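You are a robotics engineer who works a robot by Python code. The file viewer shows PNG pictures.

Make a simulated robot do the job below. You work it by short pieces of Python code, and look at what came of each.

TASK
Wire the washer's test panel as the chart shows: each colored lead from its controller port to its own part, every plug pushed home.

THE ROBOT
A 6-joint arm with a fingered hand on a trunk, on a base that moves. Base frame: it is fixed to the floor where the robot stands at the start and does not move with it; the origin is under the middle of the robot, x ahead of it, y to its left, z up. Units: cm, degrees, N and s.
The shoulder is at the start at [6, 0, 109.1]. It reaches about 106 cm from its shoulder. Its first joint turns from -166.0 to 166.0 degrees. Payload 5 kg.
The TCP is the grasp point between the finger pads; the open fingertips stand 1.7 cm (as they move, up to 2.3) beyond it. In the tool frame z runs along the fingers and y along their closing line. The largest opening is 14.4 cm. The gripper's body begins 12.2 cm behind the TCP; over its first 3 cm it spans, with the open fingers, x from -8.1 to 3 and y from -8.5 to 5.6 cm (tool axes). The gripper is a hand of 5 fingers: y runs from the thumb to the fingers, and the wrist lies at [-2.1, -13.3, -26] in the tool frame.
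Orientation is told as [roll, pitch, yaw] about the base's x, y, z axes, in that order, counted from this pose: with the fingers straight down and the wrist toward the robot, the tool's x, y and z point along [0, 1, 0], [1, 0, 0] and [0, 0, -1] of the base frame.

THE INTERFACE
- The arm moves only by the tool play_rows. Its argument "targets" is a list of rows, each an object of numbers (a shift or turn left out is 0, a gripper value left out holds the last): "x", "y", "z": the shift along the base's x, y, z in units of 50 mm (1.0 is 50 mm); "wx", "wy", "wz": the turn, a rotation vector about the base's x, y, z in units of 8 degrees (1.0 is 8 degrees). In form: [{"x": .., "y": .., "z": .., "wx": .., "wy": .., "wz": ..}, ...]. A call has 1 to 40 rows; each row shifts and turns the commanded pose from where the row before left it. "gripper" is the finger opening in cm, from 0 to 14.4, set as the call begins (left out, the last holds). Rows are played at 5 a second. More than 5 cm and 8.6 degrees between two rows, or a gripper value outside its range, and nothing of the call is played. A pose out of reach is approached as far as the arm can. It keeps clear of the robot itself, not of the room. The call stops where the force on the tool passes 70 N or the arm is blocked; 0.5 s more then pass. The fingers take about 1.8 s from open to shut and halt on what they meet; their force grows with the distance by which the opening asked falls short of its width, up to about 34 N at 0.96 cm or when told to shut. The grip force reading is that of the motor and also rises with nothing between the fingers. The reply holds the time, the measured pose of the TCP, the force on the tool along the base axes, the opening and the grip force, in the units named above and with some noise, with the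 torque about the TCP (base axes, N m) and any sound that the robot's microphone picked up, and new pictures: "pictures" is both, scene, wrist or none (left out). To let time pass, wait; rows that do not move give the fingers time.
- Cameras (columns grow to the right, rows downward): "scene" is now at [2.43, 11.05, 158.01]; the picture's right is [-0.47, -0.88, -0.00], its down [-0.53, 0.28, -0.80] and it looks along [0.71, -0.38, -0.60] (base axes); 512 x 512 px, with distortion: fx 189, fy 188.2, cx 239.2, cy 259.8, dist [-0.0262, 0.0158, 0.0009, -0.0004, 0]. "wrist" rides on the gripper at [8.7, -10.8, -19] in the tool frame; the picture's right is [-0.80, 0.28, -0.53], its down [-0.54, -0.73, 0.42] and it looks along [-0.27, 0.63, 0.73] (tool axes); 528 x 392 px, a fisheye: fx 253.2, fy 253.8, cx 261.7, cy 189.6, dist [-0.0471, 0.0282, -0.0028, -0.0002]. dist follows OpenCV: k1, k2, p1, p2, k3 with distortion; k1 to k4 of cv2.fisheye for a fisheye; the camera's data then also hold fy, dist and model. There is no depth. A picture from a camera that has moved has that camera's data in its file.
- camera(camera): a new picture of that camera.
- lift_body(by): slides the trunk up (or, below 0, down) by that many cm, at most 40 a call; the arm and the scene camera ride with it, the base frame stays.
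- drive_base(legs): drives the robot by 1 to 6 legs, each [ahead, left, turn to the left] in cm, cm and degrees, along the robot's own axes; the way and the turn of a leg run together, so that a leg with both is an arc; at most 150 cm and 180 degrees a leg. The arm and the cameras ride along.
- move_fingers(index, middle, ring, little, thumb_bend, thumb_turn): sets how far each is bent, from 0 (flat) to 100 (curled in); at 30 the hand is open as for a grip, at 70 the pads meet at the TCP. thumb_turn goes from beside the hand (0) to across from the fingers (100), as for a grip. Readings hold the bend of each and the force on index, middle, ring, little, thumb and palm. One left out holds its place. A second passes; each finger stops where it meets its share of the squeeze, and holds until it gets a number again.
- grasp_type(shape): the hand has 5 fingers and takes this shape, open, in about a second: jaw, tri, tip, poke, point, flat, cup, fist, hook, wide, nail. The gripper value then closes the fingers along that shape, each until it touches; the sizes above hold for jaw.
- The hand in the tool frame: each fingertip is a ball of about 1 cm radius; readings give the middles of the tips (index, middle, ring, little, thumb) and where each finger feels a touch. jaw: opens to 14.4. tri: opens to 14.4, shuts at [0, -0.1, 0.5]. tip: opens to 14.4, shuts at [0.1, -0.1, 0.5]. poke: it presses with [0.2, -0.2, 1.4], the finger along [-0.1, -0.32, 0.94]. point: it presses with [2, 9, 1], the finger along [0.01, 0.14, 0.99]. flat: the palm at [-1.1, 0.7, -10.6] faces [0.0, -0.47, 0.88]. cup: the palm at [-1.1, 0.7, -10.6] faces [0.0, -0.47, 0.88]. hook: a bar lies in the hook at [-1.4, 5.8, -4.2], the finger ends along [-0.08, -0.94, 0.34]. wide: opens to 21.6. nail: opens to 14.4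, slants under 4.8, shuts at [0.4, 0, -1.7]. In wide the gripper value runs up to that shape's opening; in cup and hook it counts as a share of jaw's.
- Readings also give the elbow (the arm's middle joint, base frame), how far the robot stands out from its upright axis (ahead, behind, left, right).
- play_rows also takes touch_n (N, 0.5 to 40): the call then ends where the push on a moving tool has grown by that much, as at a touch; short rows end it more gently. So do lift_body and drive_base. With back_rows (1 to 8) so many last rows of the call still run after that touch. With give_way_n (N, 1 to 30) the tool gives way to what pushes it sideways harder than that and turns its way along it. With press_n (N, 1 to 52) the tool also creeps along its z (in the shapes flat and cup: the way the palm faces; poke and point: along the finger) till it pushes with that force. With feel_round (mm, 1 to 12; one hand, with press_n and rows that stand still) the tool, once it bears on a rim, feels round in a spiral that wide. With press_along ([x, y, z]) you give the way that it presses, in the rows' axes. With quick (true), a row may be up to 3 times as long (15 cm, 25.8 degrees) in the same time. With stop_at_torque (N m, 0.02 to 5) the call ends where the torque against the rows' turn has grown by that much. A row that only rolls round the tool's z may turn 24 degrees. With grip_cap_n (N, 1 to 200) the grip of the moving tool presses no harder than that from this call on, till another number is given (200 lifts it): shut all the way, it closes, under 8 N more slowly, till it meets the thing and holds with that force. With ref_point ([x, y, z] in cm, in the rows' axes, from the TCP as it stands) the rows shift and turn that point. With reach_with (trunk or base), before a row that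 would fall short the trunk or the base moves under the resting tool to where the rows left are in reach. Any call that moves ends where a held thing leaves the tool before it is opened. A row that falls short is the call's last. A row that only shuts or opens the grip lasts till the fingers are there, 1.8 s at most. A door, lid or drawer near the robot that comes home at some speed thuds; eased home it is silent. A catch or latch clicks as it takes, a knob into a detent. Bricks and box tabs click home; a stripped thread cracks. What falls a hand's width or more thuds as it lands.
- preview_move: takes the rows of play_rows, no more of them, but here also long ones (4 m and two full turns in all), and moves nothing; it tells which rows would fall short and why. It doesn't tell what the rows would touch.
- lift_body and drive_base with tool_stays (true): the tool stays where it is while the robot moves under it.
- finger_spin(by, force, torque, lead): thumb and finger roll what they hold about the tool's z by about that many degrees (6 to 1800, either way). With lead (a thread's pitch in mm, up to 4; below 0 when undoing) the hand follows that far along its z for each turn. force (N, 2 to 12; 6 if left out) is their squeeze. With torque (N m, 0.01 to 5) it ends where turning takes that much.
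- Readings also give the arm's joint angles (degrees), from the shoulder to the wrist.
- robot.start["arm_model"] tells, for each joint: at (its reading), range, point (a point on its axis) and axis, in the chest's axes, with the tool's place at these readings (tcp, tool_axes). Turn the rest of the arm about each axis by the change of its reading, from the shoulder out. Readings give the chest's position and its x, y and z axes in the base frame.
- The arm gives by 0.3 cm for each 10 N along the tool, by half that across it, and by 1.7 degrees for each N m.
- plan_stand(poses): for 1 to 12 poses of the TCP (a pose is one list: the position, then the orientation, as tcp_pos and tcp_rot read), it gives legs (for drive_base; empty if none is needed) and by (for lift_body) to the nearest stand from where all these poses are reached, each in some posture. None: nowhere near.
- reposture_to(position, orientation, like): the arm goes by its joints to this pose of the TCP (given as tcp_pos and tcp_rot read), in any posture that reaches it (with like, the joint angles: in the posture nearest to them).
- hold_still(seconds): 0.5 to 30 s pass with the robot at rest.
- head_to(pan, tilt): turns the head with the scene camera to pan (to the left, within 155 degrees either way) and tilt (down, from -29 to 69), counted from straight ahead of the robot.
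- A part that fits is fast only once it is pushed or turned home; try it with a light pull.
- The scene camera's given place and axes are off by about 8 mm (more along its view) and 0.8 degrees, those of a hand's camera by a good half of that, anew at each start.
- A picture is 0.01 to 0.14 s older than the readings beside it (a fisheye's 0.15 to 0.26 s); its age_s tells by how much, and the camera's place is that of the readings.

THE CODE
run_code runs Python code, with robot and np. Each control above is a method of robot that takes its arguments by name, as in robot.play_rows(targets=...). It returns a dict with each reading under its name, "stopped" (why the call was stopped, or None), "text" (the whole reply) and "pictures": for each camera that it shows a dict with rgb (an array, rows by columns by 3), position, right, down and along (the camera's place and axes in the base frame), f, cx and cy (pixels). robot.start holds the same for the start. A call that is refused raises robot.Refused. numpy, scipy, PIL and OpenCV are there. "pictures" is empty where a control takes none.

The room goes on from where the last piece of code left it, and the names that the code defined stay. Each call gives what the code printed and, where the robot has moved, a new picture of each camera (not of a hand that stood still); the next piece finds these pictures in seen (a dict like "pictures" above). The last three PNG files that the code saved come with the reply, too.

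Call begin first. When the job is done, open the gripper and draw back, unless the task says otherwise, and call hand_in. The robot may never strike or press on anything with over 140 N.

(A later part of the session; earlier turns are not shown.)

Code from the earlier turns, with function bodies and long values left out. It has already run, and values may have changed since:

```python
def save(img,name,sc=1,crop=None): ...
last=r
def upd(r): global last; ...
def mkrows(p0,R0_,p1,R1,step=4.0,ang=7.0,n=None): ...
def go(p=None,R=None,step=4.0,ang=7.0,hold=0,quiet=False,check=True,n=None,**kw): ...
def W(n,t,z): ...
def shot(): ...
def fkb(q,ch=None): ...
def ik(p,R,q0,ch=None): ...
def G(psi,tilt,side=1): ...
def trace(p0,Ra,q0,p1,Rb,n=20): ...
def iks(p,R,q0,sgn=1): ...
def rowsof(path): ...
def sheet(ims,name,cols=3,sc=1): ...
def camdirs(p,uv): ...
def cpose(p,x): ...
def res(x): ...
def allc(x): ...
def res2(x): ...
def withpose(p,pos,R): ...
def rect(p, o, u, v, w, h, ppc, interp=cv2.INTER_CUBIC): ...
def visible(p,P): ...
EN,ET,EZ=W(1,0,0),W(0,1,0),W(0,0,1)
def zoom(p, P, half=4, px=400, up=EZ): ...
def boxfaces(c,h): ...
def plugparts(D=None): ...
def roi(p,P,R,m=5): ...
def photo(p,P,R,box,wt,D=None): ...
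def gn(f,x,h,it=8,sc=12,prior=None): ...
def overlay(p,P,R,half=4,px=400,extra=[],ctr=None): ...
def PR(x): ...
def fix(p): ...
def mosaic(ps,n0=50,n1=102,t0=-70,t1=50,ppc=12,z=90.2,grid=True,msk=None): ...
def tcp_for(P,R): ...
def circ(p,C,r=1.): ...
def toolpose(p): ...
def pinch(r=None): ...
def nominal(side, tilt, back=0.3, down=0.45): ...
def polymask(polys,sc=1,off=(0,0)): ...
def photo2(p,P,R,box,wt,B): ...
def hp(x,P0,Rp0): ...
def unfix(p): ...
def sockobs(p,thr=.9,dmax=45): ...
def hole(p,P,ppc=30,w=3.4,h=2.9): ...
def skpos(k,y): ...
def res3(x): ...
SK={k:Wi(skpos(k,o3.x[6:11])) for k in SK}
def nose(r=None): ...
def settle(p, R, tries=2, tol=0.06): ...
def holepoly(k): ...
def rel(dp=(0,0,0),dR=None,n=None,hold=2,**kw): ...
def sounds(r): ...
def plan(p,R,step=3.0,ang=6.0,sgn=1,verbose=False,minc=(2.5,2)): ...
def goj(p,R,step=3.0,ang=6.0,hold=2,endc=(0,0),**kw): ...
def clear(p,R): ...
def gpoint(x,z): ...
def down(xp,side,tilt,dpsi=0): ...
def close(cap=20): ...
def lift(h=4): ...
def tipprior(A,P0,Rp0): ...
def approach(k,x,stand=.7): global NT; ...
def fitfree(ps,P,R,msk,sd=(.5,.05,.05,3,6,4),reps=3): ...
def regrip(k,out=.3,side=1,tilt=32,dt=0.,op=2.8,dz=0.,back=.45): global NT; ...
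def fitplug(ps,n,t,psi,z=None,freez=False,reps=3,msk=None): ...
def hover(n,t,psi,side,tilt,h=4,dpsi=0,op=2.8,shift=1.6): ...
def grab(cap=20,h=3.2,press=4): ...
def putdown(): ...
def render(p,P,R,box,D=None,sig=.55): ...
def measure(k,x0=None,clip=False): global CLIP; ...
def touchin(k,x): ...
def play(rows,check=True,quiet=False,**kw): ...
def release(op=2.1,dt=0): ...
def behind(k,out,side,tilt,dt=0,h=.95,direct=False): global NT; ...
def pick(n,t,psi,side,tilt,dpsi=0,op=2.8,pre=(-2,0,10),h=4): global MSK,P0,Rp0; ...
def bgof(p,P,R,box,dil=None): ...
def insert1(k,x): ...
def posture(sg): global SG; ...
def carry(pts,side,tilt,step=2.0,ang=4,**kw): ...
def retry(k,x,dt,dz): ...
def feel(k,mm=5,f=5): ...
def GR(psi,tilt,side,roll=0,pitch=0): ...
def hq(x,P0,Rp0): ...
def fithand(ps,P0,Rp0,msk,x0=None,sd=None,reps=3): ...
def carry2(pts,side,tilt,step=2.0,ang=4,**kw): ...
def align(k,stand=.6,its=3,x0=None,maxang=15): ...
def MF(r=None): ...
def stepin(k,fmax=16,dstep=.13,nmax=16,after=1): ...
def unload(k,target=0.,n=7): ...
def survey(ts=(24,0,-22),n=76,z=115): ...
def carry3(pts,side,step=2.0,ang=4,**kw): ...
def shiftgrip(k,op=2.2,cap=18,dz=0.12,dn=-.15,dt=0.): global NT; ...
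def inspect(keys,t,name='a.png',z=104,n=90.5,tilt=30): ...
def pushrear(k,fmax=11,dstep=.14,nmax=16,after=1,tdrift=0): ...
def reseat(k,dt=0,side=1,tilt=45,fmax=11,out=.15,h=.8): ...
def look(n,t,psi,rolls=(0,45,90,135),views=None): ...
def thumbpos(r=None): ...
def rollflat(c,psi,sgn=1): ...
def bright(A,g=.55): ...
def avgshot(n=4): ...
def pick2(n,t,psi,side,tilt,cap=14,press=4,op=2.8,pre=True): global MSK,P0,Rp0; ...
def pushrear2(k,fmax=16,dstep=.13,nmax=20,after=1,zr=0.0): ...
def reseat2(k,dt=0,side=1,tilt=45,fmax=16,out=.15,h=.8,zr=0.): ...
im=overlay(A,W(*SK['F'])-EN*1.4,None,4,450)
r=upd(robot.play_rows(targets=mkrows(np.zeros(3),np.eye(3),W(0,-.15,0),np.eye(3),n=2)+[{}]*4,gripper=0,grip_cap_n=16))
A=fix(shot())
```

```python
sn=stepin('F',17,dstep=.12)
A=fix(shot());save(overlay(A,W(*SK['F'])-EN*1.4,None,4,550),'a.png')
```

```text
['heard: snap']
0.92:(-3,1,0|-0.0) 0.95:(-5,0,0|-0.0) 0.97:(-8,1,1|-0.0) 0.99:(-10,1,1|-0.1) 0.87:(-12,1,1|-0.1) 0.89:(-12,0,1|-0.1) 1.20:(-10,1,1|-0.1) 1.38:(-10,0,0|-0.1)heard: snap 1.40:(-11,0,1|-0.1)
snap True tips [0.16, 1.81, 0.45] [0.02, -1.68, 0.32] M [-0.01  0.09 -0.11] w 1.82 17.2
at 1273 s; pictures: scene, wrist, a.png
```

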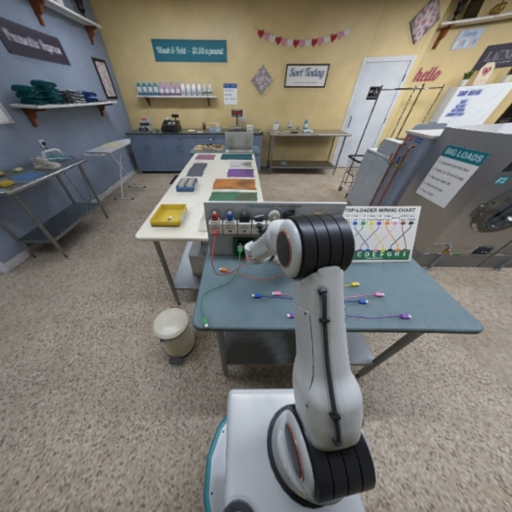

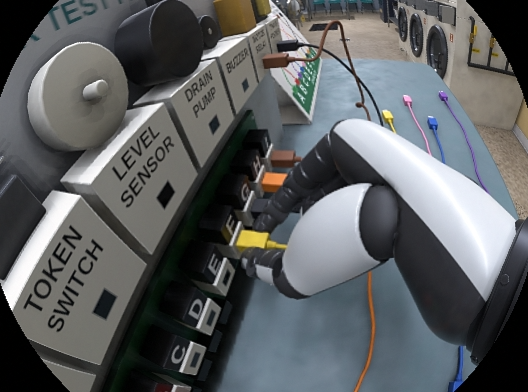

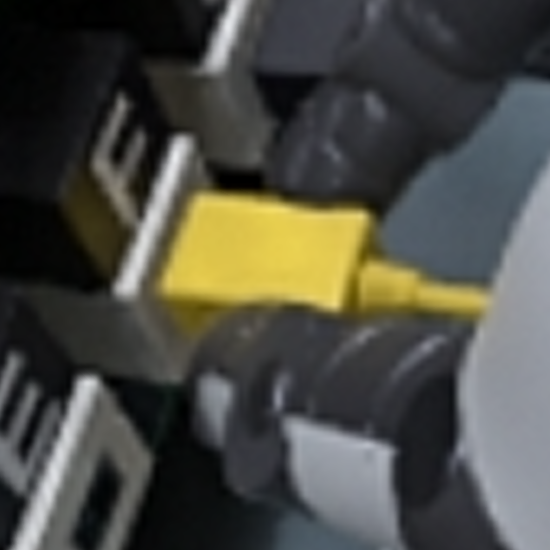

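```python
unload('F',1.0);release(2.0,dt=.1)
A=inspect(['F','G','H'],8,name='b.png')
goj(W(80,5,116),G(0,25,1),quiet=True)
ps_s=survey((16,-14))
save(mosaic(ps_s,z=90.4,t0=-55,t1=50,ppc=12),'m.png')
```

```text
unload [1.23 0.26 0.2 ] [2.98 0.6  0.16] []
open 2.18 [5.7, 0.0, 0.0, 0.1, 0.8, 0.0] [1.98 0.23 1.72]
released [ 91.09  10.13 103.47] 1.93 [-0.31  0.17  0.38]
at 1297 s; pictures: scene, wrist, b.png, m.png
```

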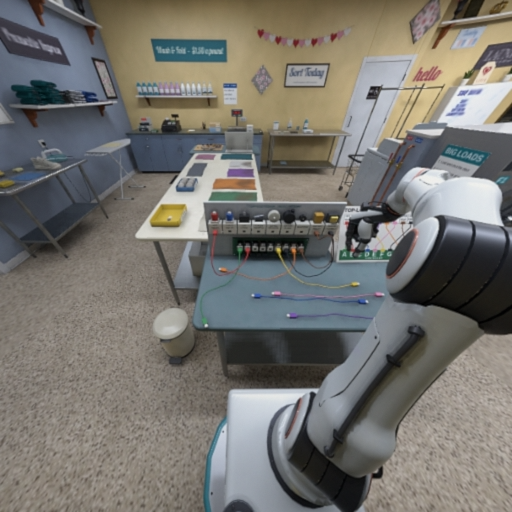

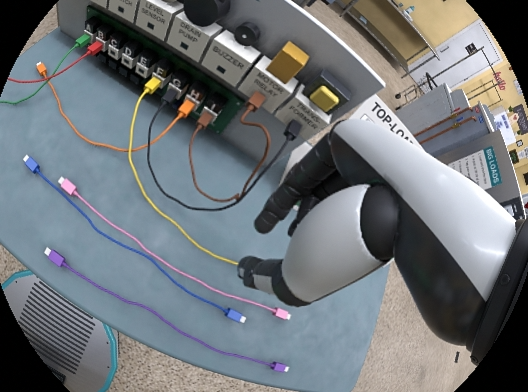

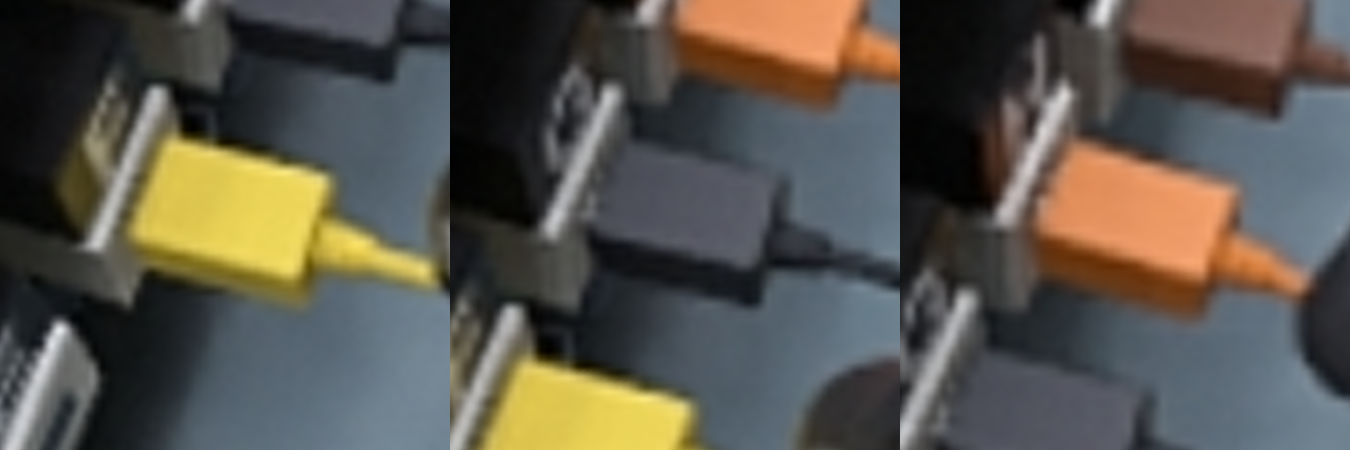

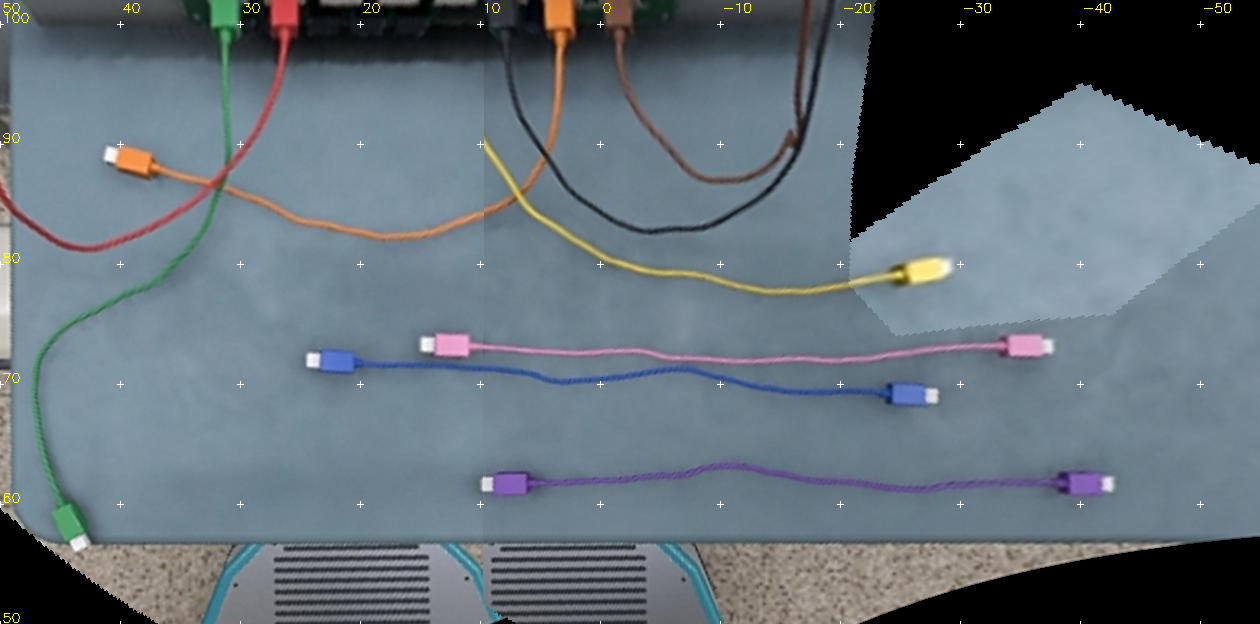

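```python
def slide(n,t,psi,dn,dt=0,tilt=5,z=91.45,op=2.3,side=1):
    A,xp=hover(n,t,psi,side,tilt,op=op);im=overlay(A,*PR(xp),4,450)
    if np.hypot(xp[0]-n,xp[1]-t)>1.2: save(im,'a.png');raise RuntimeError('fit far off')
    R=G(xp[3],tilt,side);go(tcp_for(W(xp[0],xp[1],93.2),R),R,step=1.5,ang=3,hold=3,quiet=True)
    rel(W(*(np.array([xp[0],xp[1],93.0])-pinch())))
    r=play(mkrows(np.zeros(3),np.eye(3),[0,0,z-pinch()[2]],np.eye(3),n=8),check=False,quiet=True,touch_n=2.)
    print('down',pinch(),r['finger forces'])
    close(5);r=rel(W(0,0,.3),hold=0);r=rel(W(dn,dt,0));print(pinch(),r['finger forces'],r['stopped'])
    r=upd(robot.play_rows(targets=[{'z':-.04}]+[{}]*4,gripper=op));rel([0,0,4]);return im
R=G(90,10,1);goj(tcp_for(W(72,12.4,101),R),R,quiet=True,gripper=2.3)
im=slide(73.2,12.4,90,2.5,0.3)
A,xp=hover(75.7,12.7,90,1,42,op=2.6)
sheet([im,overlay(A,*PR(xp),4,450)],'a.png',2)
```

```text
plug [73.04 12.45 90.62 87.7 ] 5.6 q [11.0, 4.1, 0.0, 133.7, 56.0, 14.1, -67.2]
down [72.93 12.51 91.44] [0.2, 0.0, 0.1, 0.0, 0.0, 0.0]
closed [72.93 12.49 91.47] 1.32 [6.2, 0.1, 0.0, 0.0, 6.2, 0.0] [[0.08, 0.85, 0.64], None, None, None, [0.0, -0.99, 0.41]] [-0.06  0.07  0.  ]
[75.35 12.85 91.68] [6.1, 0.0, 0.0, 0.0, 6.2, 0.0] None
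plug [75.28 12.49 90.62 86.07] 3.6 q [29.5, 23.3, 0.0, 121.9, 65.5, 58.2, -94.5]
at 1314 s; pictures: scene, wrist, a.png
```

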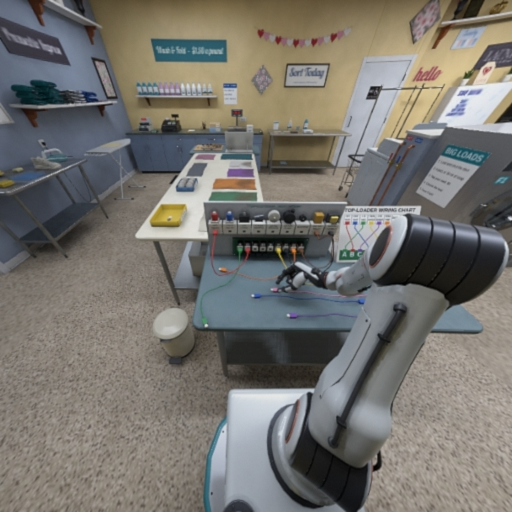

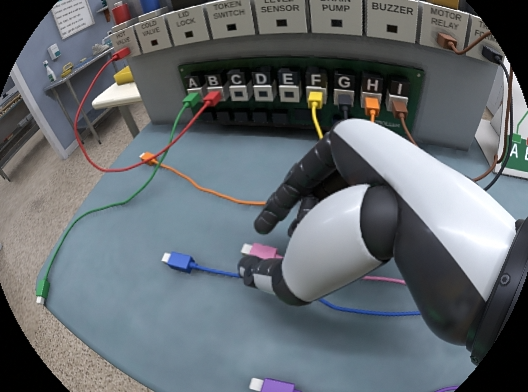

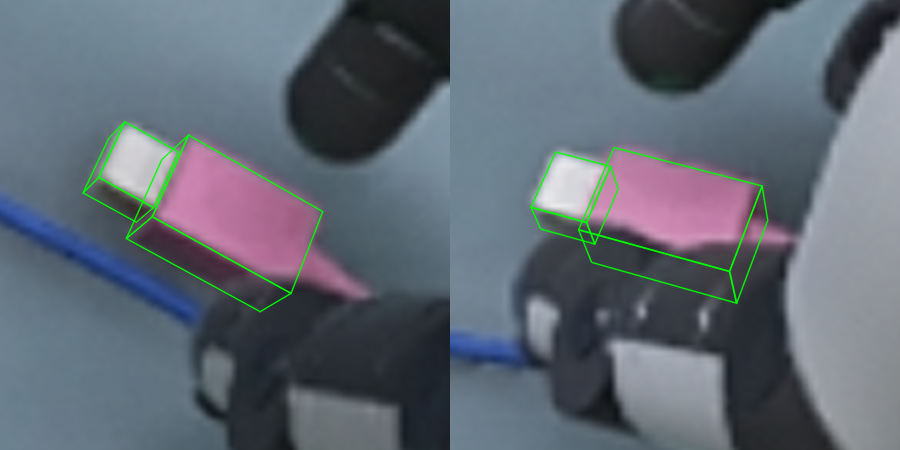

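```python
x=pick2(75.4,12.5,88,1,42,cap=18,op=2.6,pre=False)
carry3([(76,15,101,88,34),(78,16,106,55,20),(84,14,104.5,10,28),(89,13.87,99.5,0,42)],1)
x,d=insert1('E',x);print(last['fingertips'][0],last['fingertips'][4],last['finger forces'])
```

```text
plug [75.31 12.56 90.62 85.91] 5.5 q [29.7, 22.0, 0.0, 124.3, 68.5, 57.2, -95.5]
down [75.46 12.5  91.48] want [75.29 12.26 91.2 ] F [-0.17 -0.08  0.22] [-0.03, 0.0, 0.02] [0.0, 0.0, 0.1, 0.0, 0.1, 0.1] [0.07, 2.24, 0.53] [-0.08, -2.38, 0.4]
closed [75.39 12.26 91.28] 1.57 [15.9, 0.1, 0.0, 0.0, 18.6, 0.0] [[0.19, 0.94, 0.51], None, None, None, [0.09, -1.04, 0.58]] [-0.77 -0.03  3.79]
lifted [75.4  12.48 94.53] 1.47 [6.9, 0.1, 0.0, 0.0, 6.9, 0.0] [[0.04, 0.87, 0.5], None, None, None, [0.09, -0.89, 0.55]] [0.08, 1.55, 0.45] [0.13, -1.65, 0.43] None
inhand [-0.05 -0.07 -0.14  0.38  2.66 -1.15] 4.3
carry [ 76.14  14.9  101.  ] 1.46 10.9 [-1.44  0.32 -0.6 ] [21.8, 11.9, 0.0, 122.9, 62.3, 46.4, -77.5]
lin 0 0 18 clear [10.96 13.91] q1 [  0.  -3.   0. 126. -31.  20.  59.]
carry [ 77.71  16.06 105.9 ] 1.59 7.5 [-0.1  -0.03  0.3 ] [0.3, -2.8, 0.0, 126.4, -30.5, 20.1, 58.6]
carry [ 83.84  13.91 104.48] 1.5 6.8 [ 0.01 -0.41  0.2 ] [-12.1, 11.7, 0.0, 114.6, -74.3, 53.7, 129.3]
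carry [89.05 13.99 99.26] 1.66 7.3 [ 0.27 -0.24 -0.8 ] [-14.3, 24.3, 0.0, 111.7, -92.1, 55.3, 164.1]
clear at home [9.  1.5]
inhand [ 0.01 -0.09 -0.07 -0.38 -0.18 -1.81] 6.3 nose [-1.54 -0.12  0.17] ang [-1.45 -0.29 -0.27]
inhand [ 0.   -0.09 -0.06 -0.44 -0.17 -1.99] 7.5 nose [-0.65  0.12  0.04] ang [-1.36 -0.25 -0.54]
inhand [-0.01 -0.07 -0.03 -0.44  0.11 -2.14] 7.1 nose [-0.66  0.09  0.07] ang [-1.35 -0.16 -0.7 ]
touch: kin [ 0.38 -0.1   0.09] vis [ 0.3  -0.11 -0.09] [-1.17  3.71  0.21] inhand [-0.09 -0.06 -0.07 -0.1   3.8  -1.12] 10.5 F [-1.48 -0.1   0.  ] M [-0.04  0.01 -0.01]
[0.07, 1.57, 0.45] [0.19, -1.57, 0.43] [6.7, 0.0, 0.0, 0.0, 6.7, 0.0]
at 1347 s; pictures: scene, wrist, a.png
```

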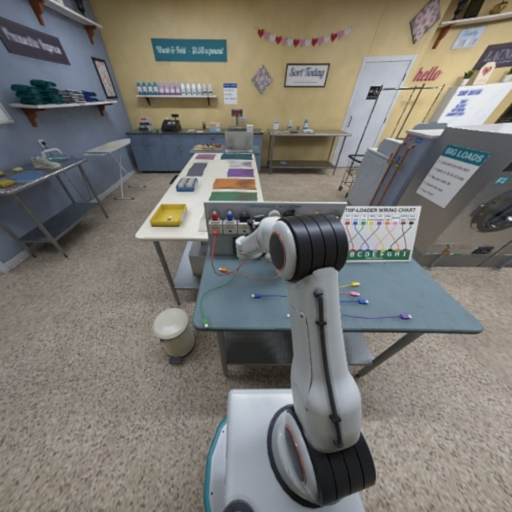

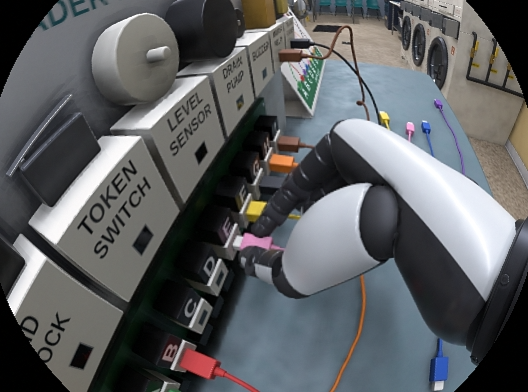

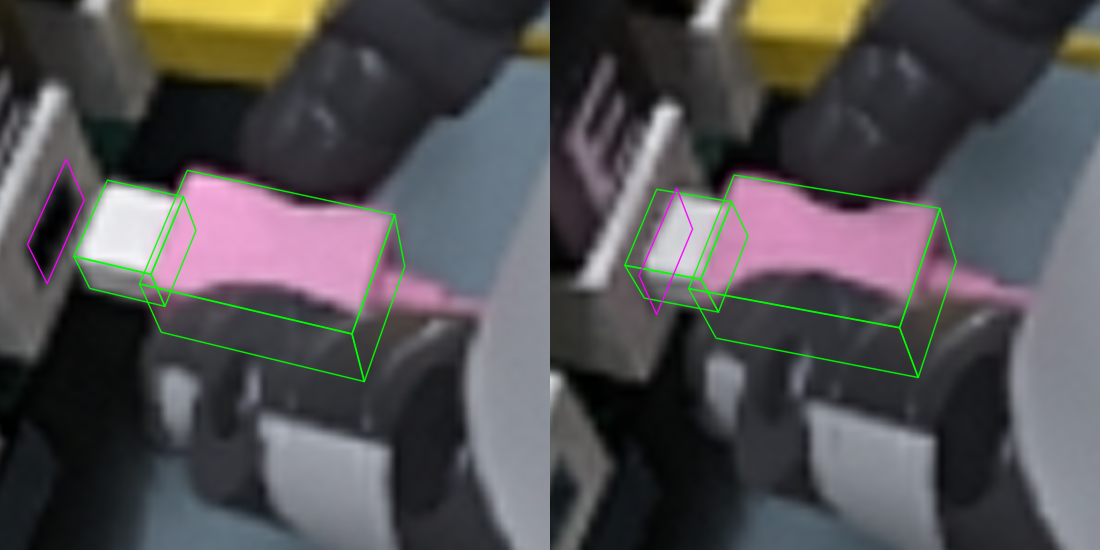

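```python
sn=stepin('E',6.5,dstep=.12,nmax=9)
A,x,e,P,Rp,d,ang=measure('E',x,True);print(x,e,d,ang);im0=overlay(A,P,Rp,4,450,extra=[holepoly('E')])
assert d[0]>.5
unload('E',-1.0)
r=upd(robot.play_rows(targets=mkrows(np.zeros(3),np.eye(3),W(0,.15,0),np.eye(3),n=2)+[{}]*2,gripper=2.0));print('open',r['width'],r['finger forces'],MF())
rel(W(-.3,0,1.6))
def midgrip(k,out=.5,dt=.2,op=2.0,dz=.15,back=.6,cap=16,tilt=48,side=1):
    regrip(k,out=out,side=side,tilt=tilt,dt=dt,op=op,dz=dz,back=back)
    A=fix(shot());im=overlay(A,W(*SK[k])-EN*1.4,None,4,450)
    r=upd(robot.play_rows(targets=mkrows(np.zeros(3),np.eye(3),W(0,-dt*.75,0),np.eye(3),n=2)+[{}]*4,gripper=0,grip_cap_n=cap));print('closed',pinch()-SK[k],r['width'],r['finger forces'],r['fingertips'][0],r['fingertips'][4],MF(),r.get('touch'))
    A=fix(shot());return [im,overlay(A,W(*SK[k])-EN*1.4,None,4,450)]
ims=midgrip('E');sheet([im0]+ims,'a.png',3)
```

```text
0.43:(-3,-0,1|0.1) 0.55:(-5,-1,0|-0.0) 0.79:(-6,-0,1|0.0) 0.79:(-5,0,0|0.0) 0.71:(-9,1,0|0.0)
snap False tips [0.2, 1.49, 0.52] [0.24, -1.49, 0.41] M [ 0.03  0.01 -0.01] w 1.34 15.6
[-0.17 -0.08 -0.08  1.91  5.78  0.76] 13.3575100347633 [ 0.53 -0.08 -0.12] [0.87 5.88 2.21]
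unload [ 0.6  -0.04  0.31] [-1.44  0.13  0.47] []
open 1.86 [0.2, 0.0, 0.0, 0.1, 0.1, 0.1] [0.2  0.05 0.42]
around [0.03 0.02 0.21] [1.5, 0.0, 0.1, 0.1, 0.0, 0.1] [-0.36  0.94  0.1 ]
closed [-2.41 -0.02  0.2 ] 1.32 [15.3, 0.0, 0.0, 0.1, 15.4, 0.0] [0.14, 1.55, 0.62] [0.01, -1.68, 0.41] [ 0.86  0.02 -0.13] [[0.04, 0.89, 0.58], None, None, None, [0.02, -0.9, 0.41]]
at 1364 s; pictures: scene, wrist, a.png
```

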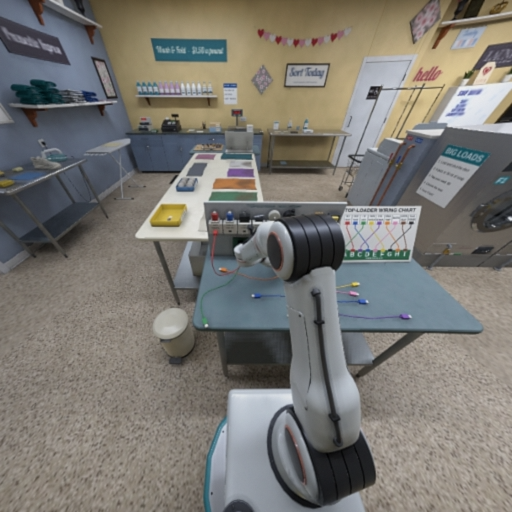

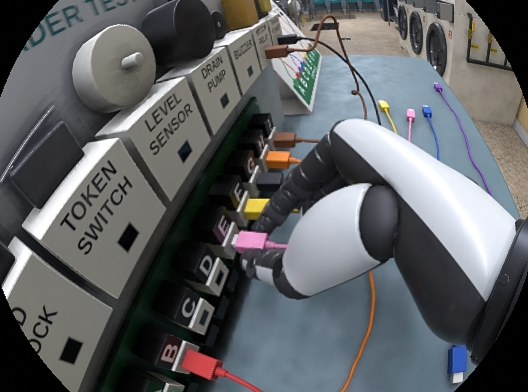

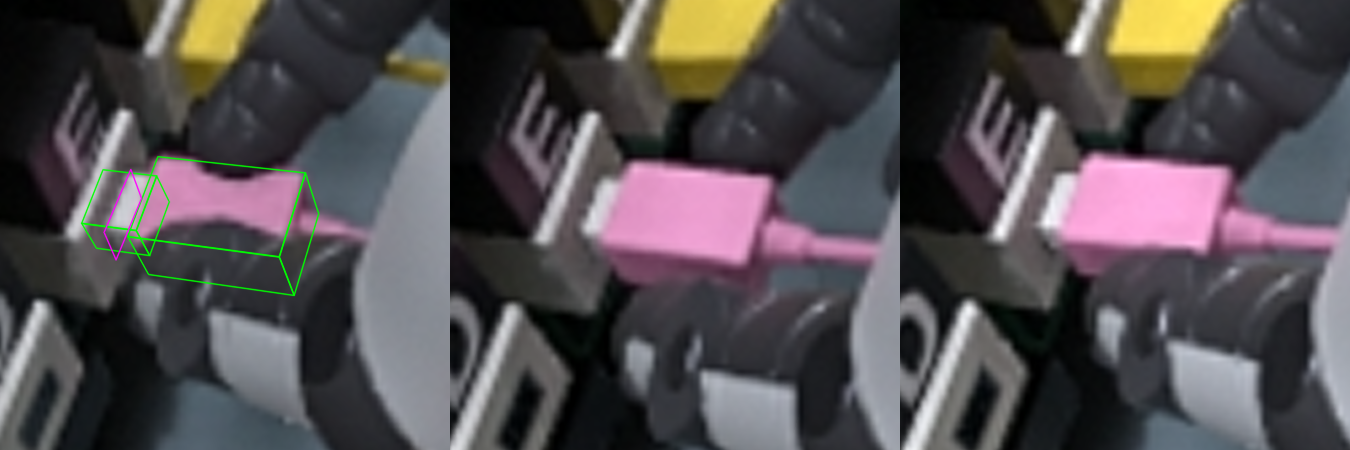

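```python
sn=stepin('E',17,dstep=.12)
A=fix(shot());save(overlay(A,W(*SK['E'])-EN*1.4,None,4,550),'a.png')
if sn:
    unload('E',-.5);release(2.0,dt=.2)
    A=inspect(['E','F','G'],12,name='b.png')
```

```text
['heard: snap']
0.83:(-2,1,0|-0.1) 0.75:(-5,-0,0|-0.2) 0.83:(-5,-1,0|-0.1) 0.88:(-8,0,0|-0.2) 0.94:(-9,-1,-0|-0.2) 0.97:(-10,-1,0|-0.2) 0.99:(-12,1,0|-0.1) 1.27:(-10,1,1|-0.1)heard: snap 1.28:(-10,1,1|-0.1)
snap True tips [0.14, 1.55, 0.62] [0.05, -1.72, 0.38] M [-0.05  0.04 -0.03] w 1.33 18.6
unload [1.25 0.05 0.28] [-0.36 -0.08 -0.19] []
open 2.05 [2.6, 0.0, 0.1, 0.0, 0.0, 0.0] [ 0.17 -0.19  0.35]
released [ 91.34  14.1  103.74] 2.16 [-0.12 -0.05  0.04]
at 1384 s; pictures: scene, wrist, a.png, b.png
```

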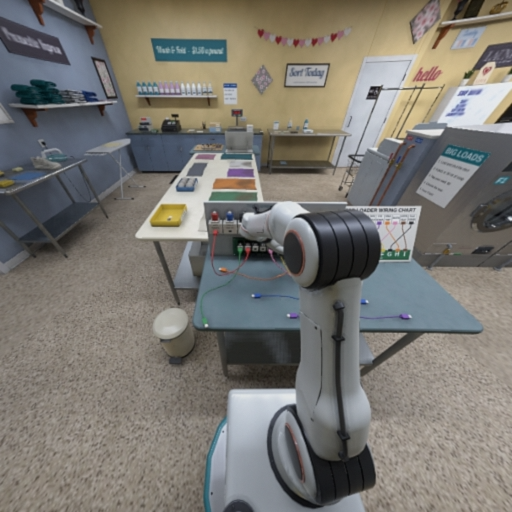

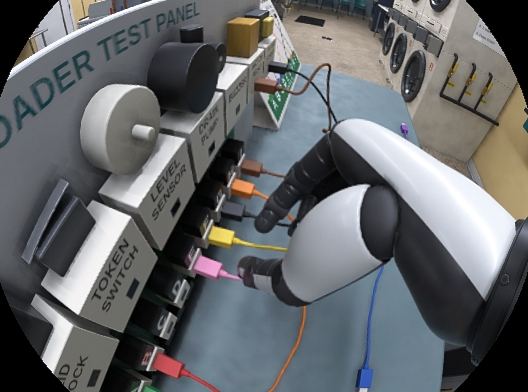

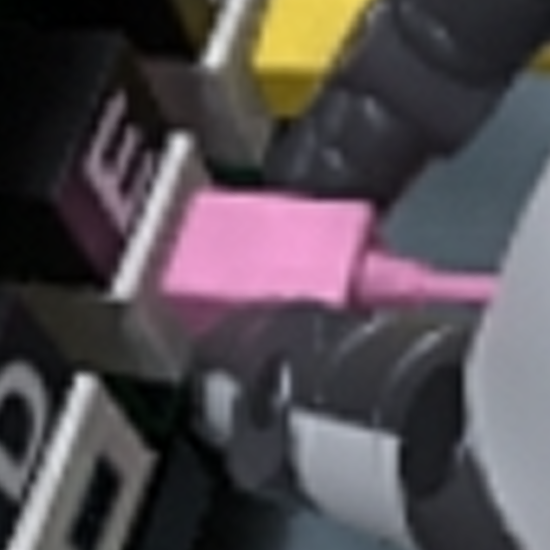

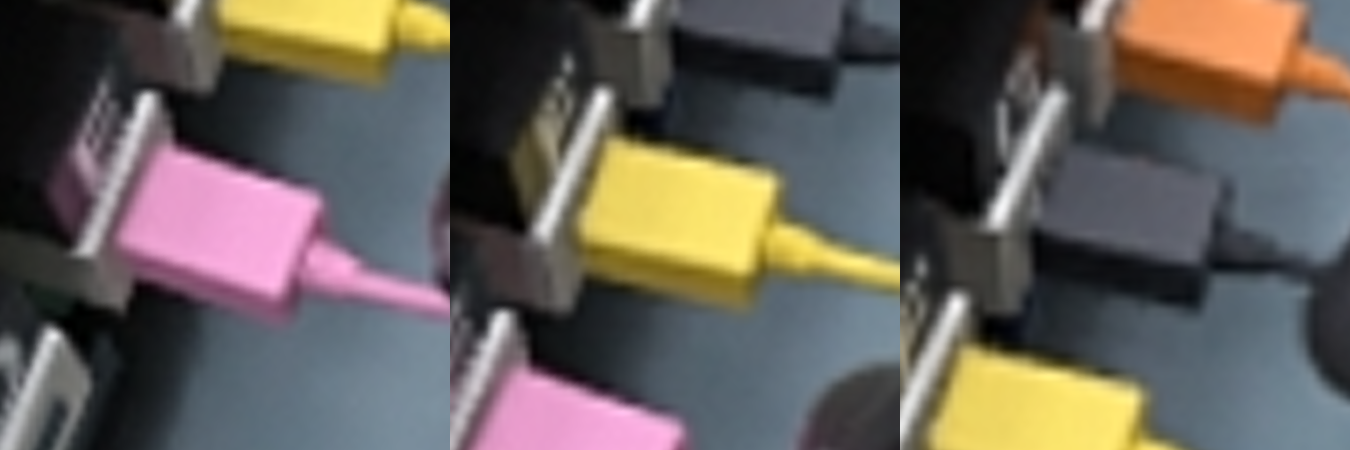

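```python
goj(W(80,10,116),G(0,25,1),quiet=True)
ps_s=survey((-12,20))
save(mosaic(ps_s,z=90.4,t0=-55,t1=50,ppc=12),'m.png')
x=pick2(71.9,21.8,90,1,42,cap=18,op=2.6)
```

```text
plug [71.86 21.76 90.62 94.34] 4.9 q [19.4, 15.2, 0.0, 134.8, 80.4, 51.4, -99.0]
down [71.87 21.19 91.36] want [71.88 21.46 91.2 ] F [ 0.02 -0.74  1.09] [0.02, 0.01, -0.02] [0.0, 0.0, 0.0, 0.1, 0.7, 0.1] [0.01, 2.33, 0.59] [0.07, -2.38, 0.33]
closed [71.81 21.19 91.33] 1.13 [8.8, 0.1, 0.0, 0.1, 10.3, 0.0] [[0.09, 0.78, 0.64], None, None, None, [0.03, -1.09, 0.61]] [-0.38 -0.03  2.32]
lifted [72.  21.3 94.5] 1.12 [8.5, 0.1, 0.2, 0.0, 8.4, 0.1] [[0.14, 0.79, 0.55], None, None, None, [-0.04, -0.96, 0.5]] [0.18, 1.56, 0.58] [0.05, -1.76, 0.34] None
inhand [ 0.29 -0.06 -0.35 -0.09  2.54  0.96] 4.1
at 1409 s; pictures: scene, wrist, m.png, a.png
```

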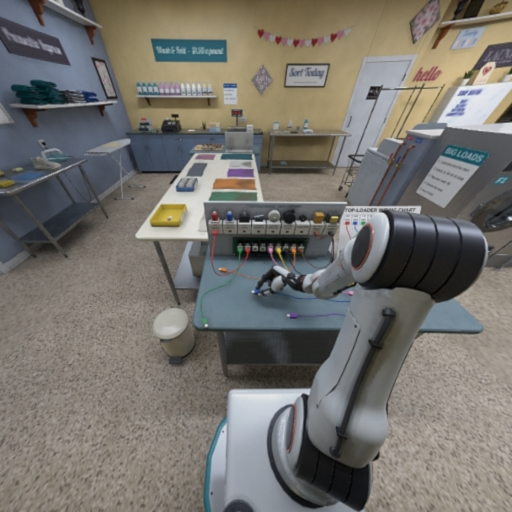

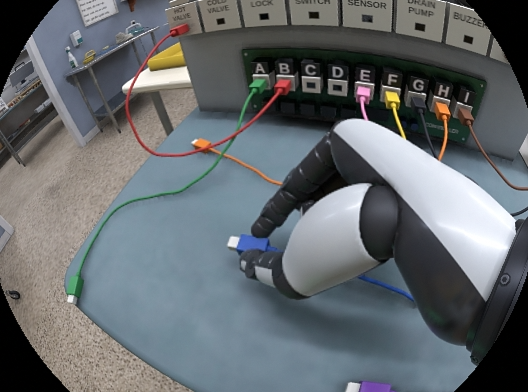

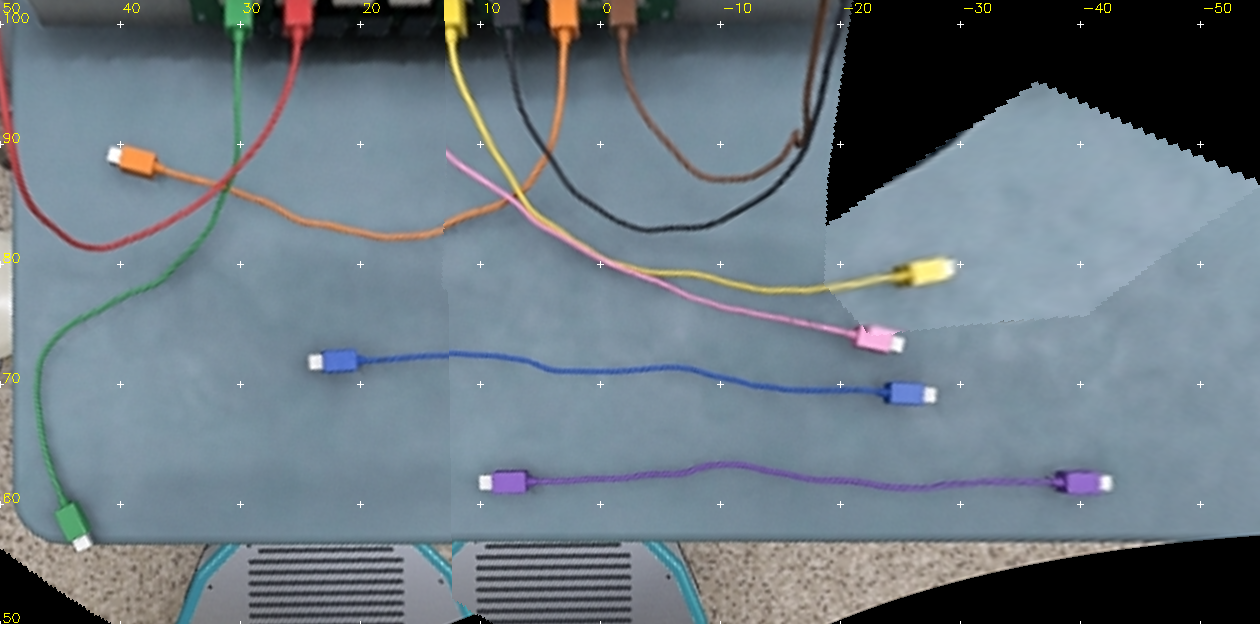

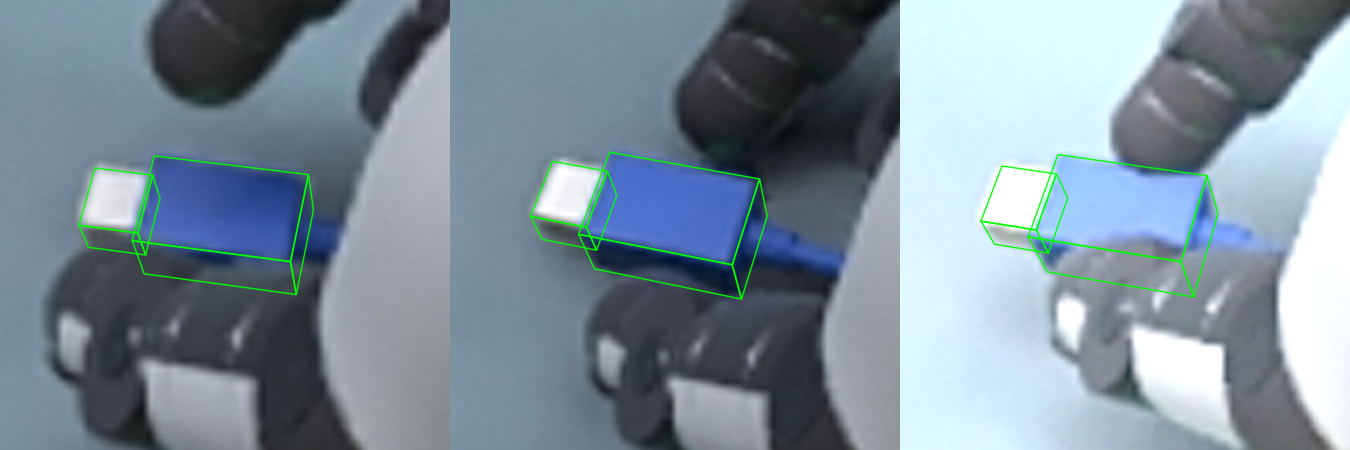

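```python
carry3([(73,22,101,90,34),(77,20,106,55,20),(84,18,104.5,10,28),(89,17.87,99.5,0,42)],1)
x,d=insert1('D',x);print(last['fingertips'][0],last['fingertips'][4],last['finger forces'])
```

```text
carry [ 72.92  22.16 101.04] 1.13 17.4 [-0.63  0.76 -0.4 ] [13.9, 5.8, 0.0, 130.8, 69.4, 41.3, -78.1]
lin 0 0 19 clear [11.   14.91] q1 [ -6.  -4.   0. 128. -41.  23.  72.]
carry [ 76.86  19.94 105.92] 1.13 7.8 [-0.86  0.49  0.  ] [-5.7, -4.1, 0.0, 127.9, -41.6, 22.5, 73.1]
carry [ 84.02  18.14 104.56] 1.13 9.4 [-0.29 -0.08  0.3 ] [-16.9, 13.4, 0.0, 112.3, -74.0, 58.0, 129.9]
carry [89.06 17.92 99.46] 1.13 8.4 [-0.33  0.43 -1.3 ] [-18.5, 25.7, 0.0, 109.7, -90.4, 58.4, 163.1]
clear at home [9.2 1.9]
inhand [ 0.33  0.07 -0.22 -1.13 -2.7  -1.27] 6.0 nose [-1.41 -0.12  0.15] ang [-1.29 -1.01 -0.39]
inhand [ 0.27  0.07 -0.2  -2.18  0.28 -0.94] 6.6 nose [-0.68 -0.06  0.06] ang [-2.46  0.36 -0.12]
touch: kin [ 0.25  0.02 -0.02] vis [ 0.25 -0.   -0.14] [-2.76  4.28  1.73] inhand [ 0.23  0.06 -0.18 -2.54  2.57  0.82] 4.5 F [-0.98  0.3  -0.26] M [ 0.   -0.04  0.  ]
[0.21, 1.63, 0.63] [0.13, -1.78, 0.45] [8.2, 0.1, 0.0, 0.1, 8.4, 0.0]
at 1426 s; pictures: scene, wrist, a.png
```

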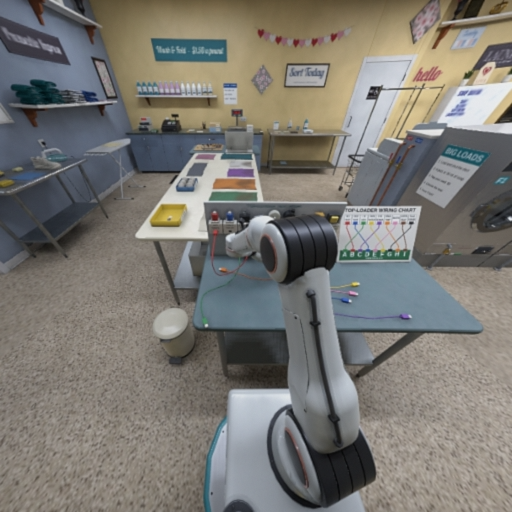

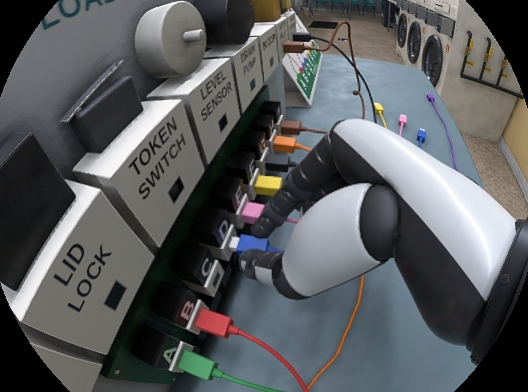

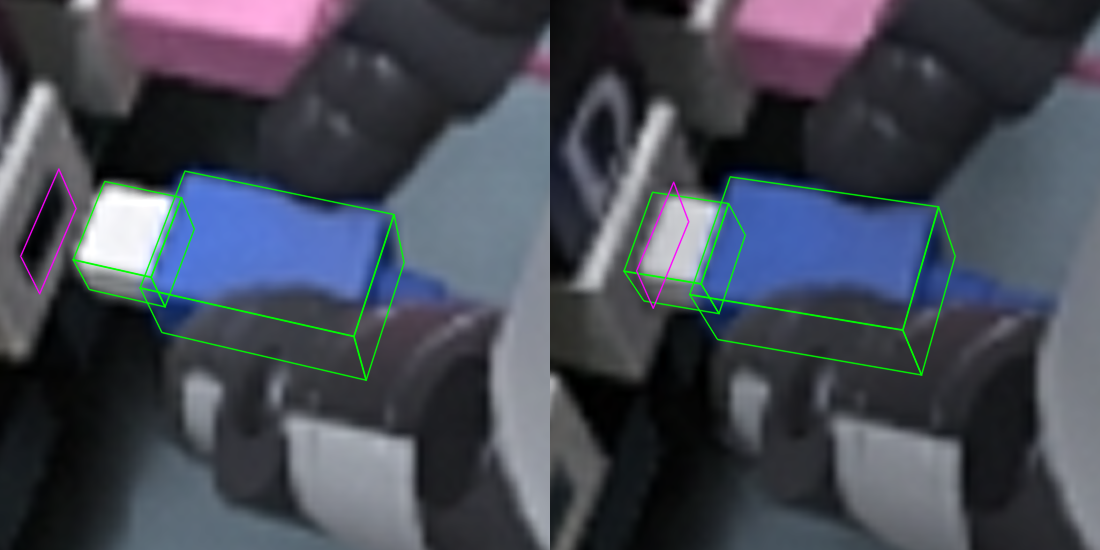

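```python
def halfin(k,x,dt=.15,fm=6.5,**kw):
    sn=stepin(k,fm,dstep=.12,nmax=9)
    A,x,e,P,Rp,d,ang=measure(k,x,True);print(x,e,d,ang);im0=overlay(A,P,Rp,4,450,extra=[holepoly(k)]);save(im0,'a.png')
    assert d[0]>.48
    unload(k,-1.0)
    r=upd(robot.play_rows(targets=mkrows(np.zeros(3),np.eye(3),W(0,dt,0),np.eye(3),n=2)+[{}]*2,gripper=2.0));print('open',r['width'],r['finger forces'],MF())
    rel(W(-.3,0,1.6))
    ims=midgrip(k,**kw);sheet([im0]+ims,'a.png',3)
halfin('D',x)
```

```text
0.35:(-4,0,1|0.0) 0.52:(-4,-0,0|-0.1) 0.52:(-3,0,0|-0.1) 0.57:(-6,1,1|-0.1) 0.61:(-7,0,1|-0.1)
snap False tips [0.14, 1.42, 0.57] [0.03, -1.67, 0.38] M [-0.01  0.04  0.01] w 1.11 17.2
[ 0.18  0.02 -0.19 -1.52  4.26  0.81] 4.301906489590105 [ 0.5  -0.08 -0.16] [-1.77  6.04  1.69]
unload [0.67 0.05 0.12] [-1.19  0.29 -1.12] []
open 1.96 [0.7, 0.0, 0.0, 0.0, 0.0, 0.1] [-0.19  0.24  0.18]
around [-0.04 -0.06  0.09] [1.5, 0.0, 0.0, 0.2, 0.0, 0.0] [-1.03  1.48 -0.1 ]
closed [-2.55  0.05  0.3 ] 1.24 [14.5, 0.0, 0.1, 0.0, 14.7, 0.0] [0.13, 1.65, 0.6] [0.02, -1.72, 0.35] [-0.24 -0.14  0.1 ] [[0.08, 0.89, 0.62], None, None, None, [-0.08, -0.91, 0.44]]
at 1443 s; pictures: scene, wrist, a.png
```

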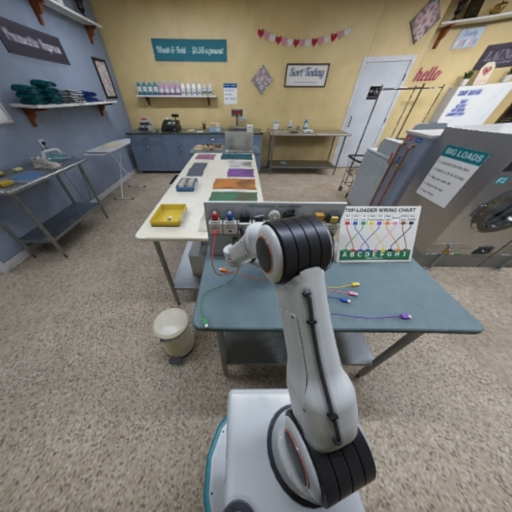

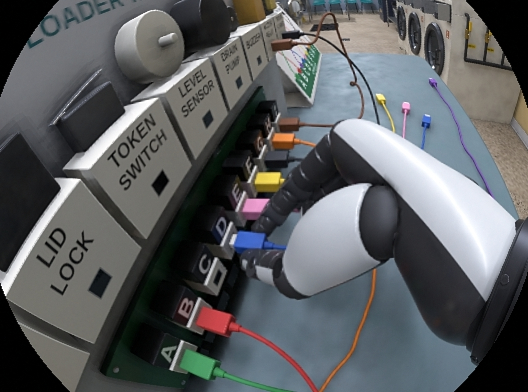

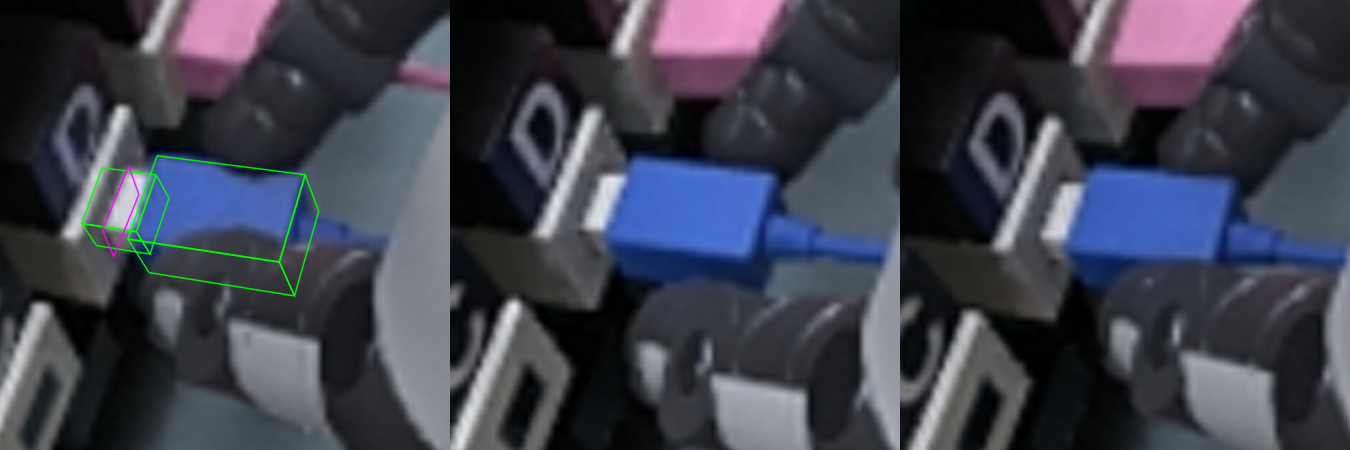

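```python
sn=stepin('D',17,dstep=.12)
A=fix(shot());save(overlay(A,W(*SK['D'])-EN*1.4,None,4,550),'a.png')
if sn:
    unload('D',-.5);release(2.0,dt=.2)
    A=inspect(['D','E','F'],16,name='b.png')
    goj(W(80,14,116),G(0,25,1),quiet=True)
    ps_s=survey((20,-12))
    save(mosaic(ps_s,z=90.4,t0=-55,t1=50,ppc=12),'m.png')
```

```text
['heard: snap']
0.68:(-3,-1,0|-0.1) 0.70:(-6,-1,0|-0.2) 0.74:(-7,-0,1|-0.2) 0.72:(-10,0,1|-0.2) 0.76:(-10,1,0|-0.2) 0.90:(-12,-0,0|-0.2) 0.94:(-12,0,-0|-0.2) 1.26:(-10,1,-0|-0.2)heard: snap 1.21:(-12,1,-0|-0.2)
snap True tips [0.13, 1.65, 0.6] [-0.03, -1.72, 0.42] M [-0.05  0.06 -0.03] w 1.32 16.5
unload [ 1.17 -0.05  0.3 ] [-1.07 -0.7   0.16] []
open 2.04 [3.4, 0.0, 0.0, 0.1, 0.0, 0.1] [-1.07 -0.37  0.35]
released [ 91.27  18.19 103.61] 2.22 [-0.25  0.2   0.04]
at 1471 s; pictures: scene, wrist, a.png, b.png, m.png
```

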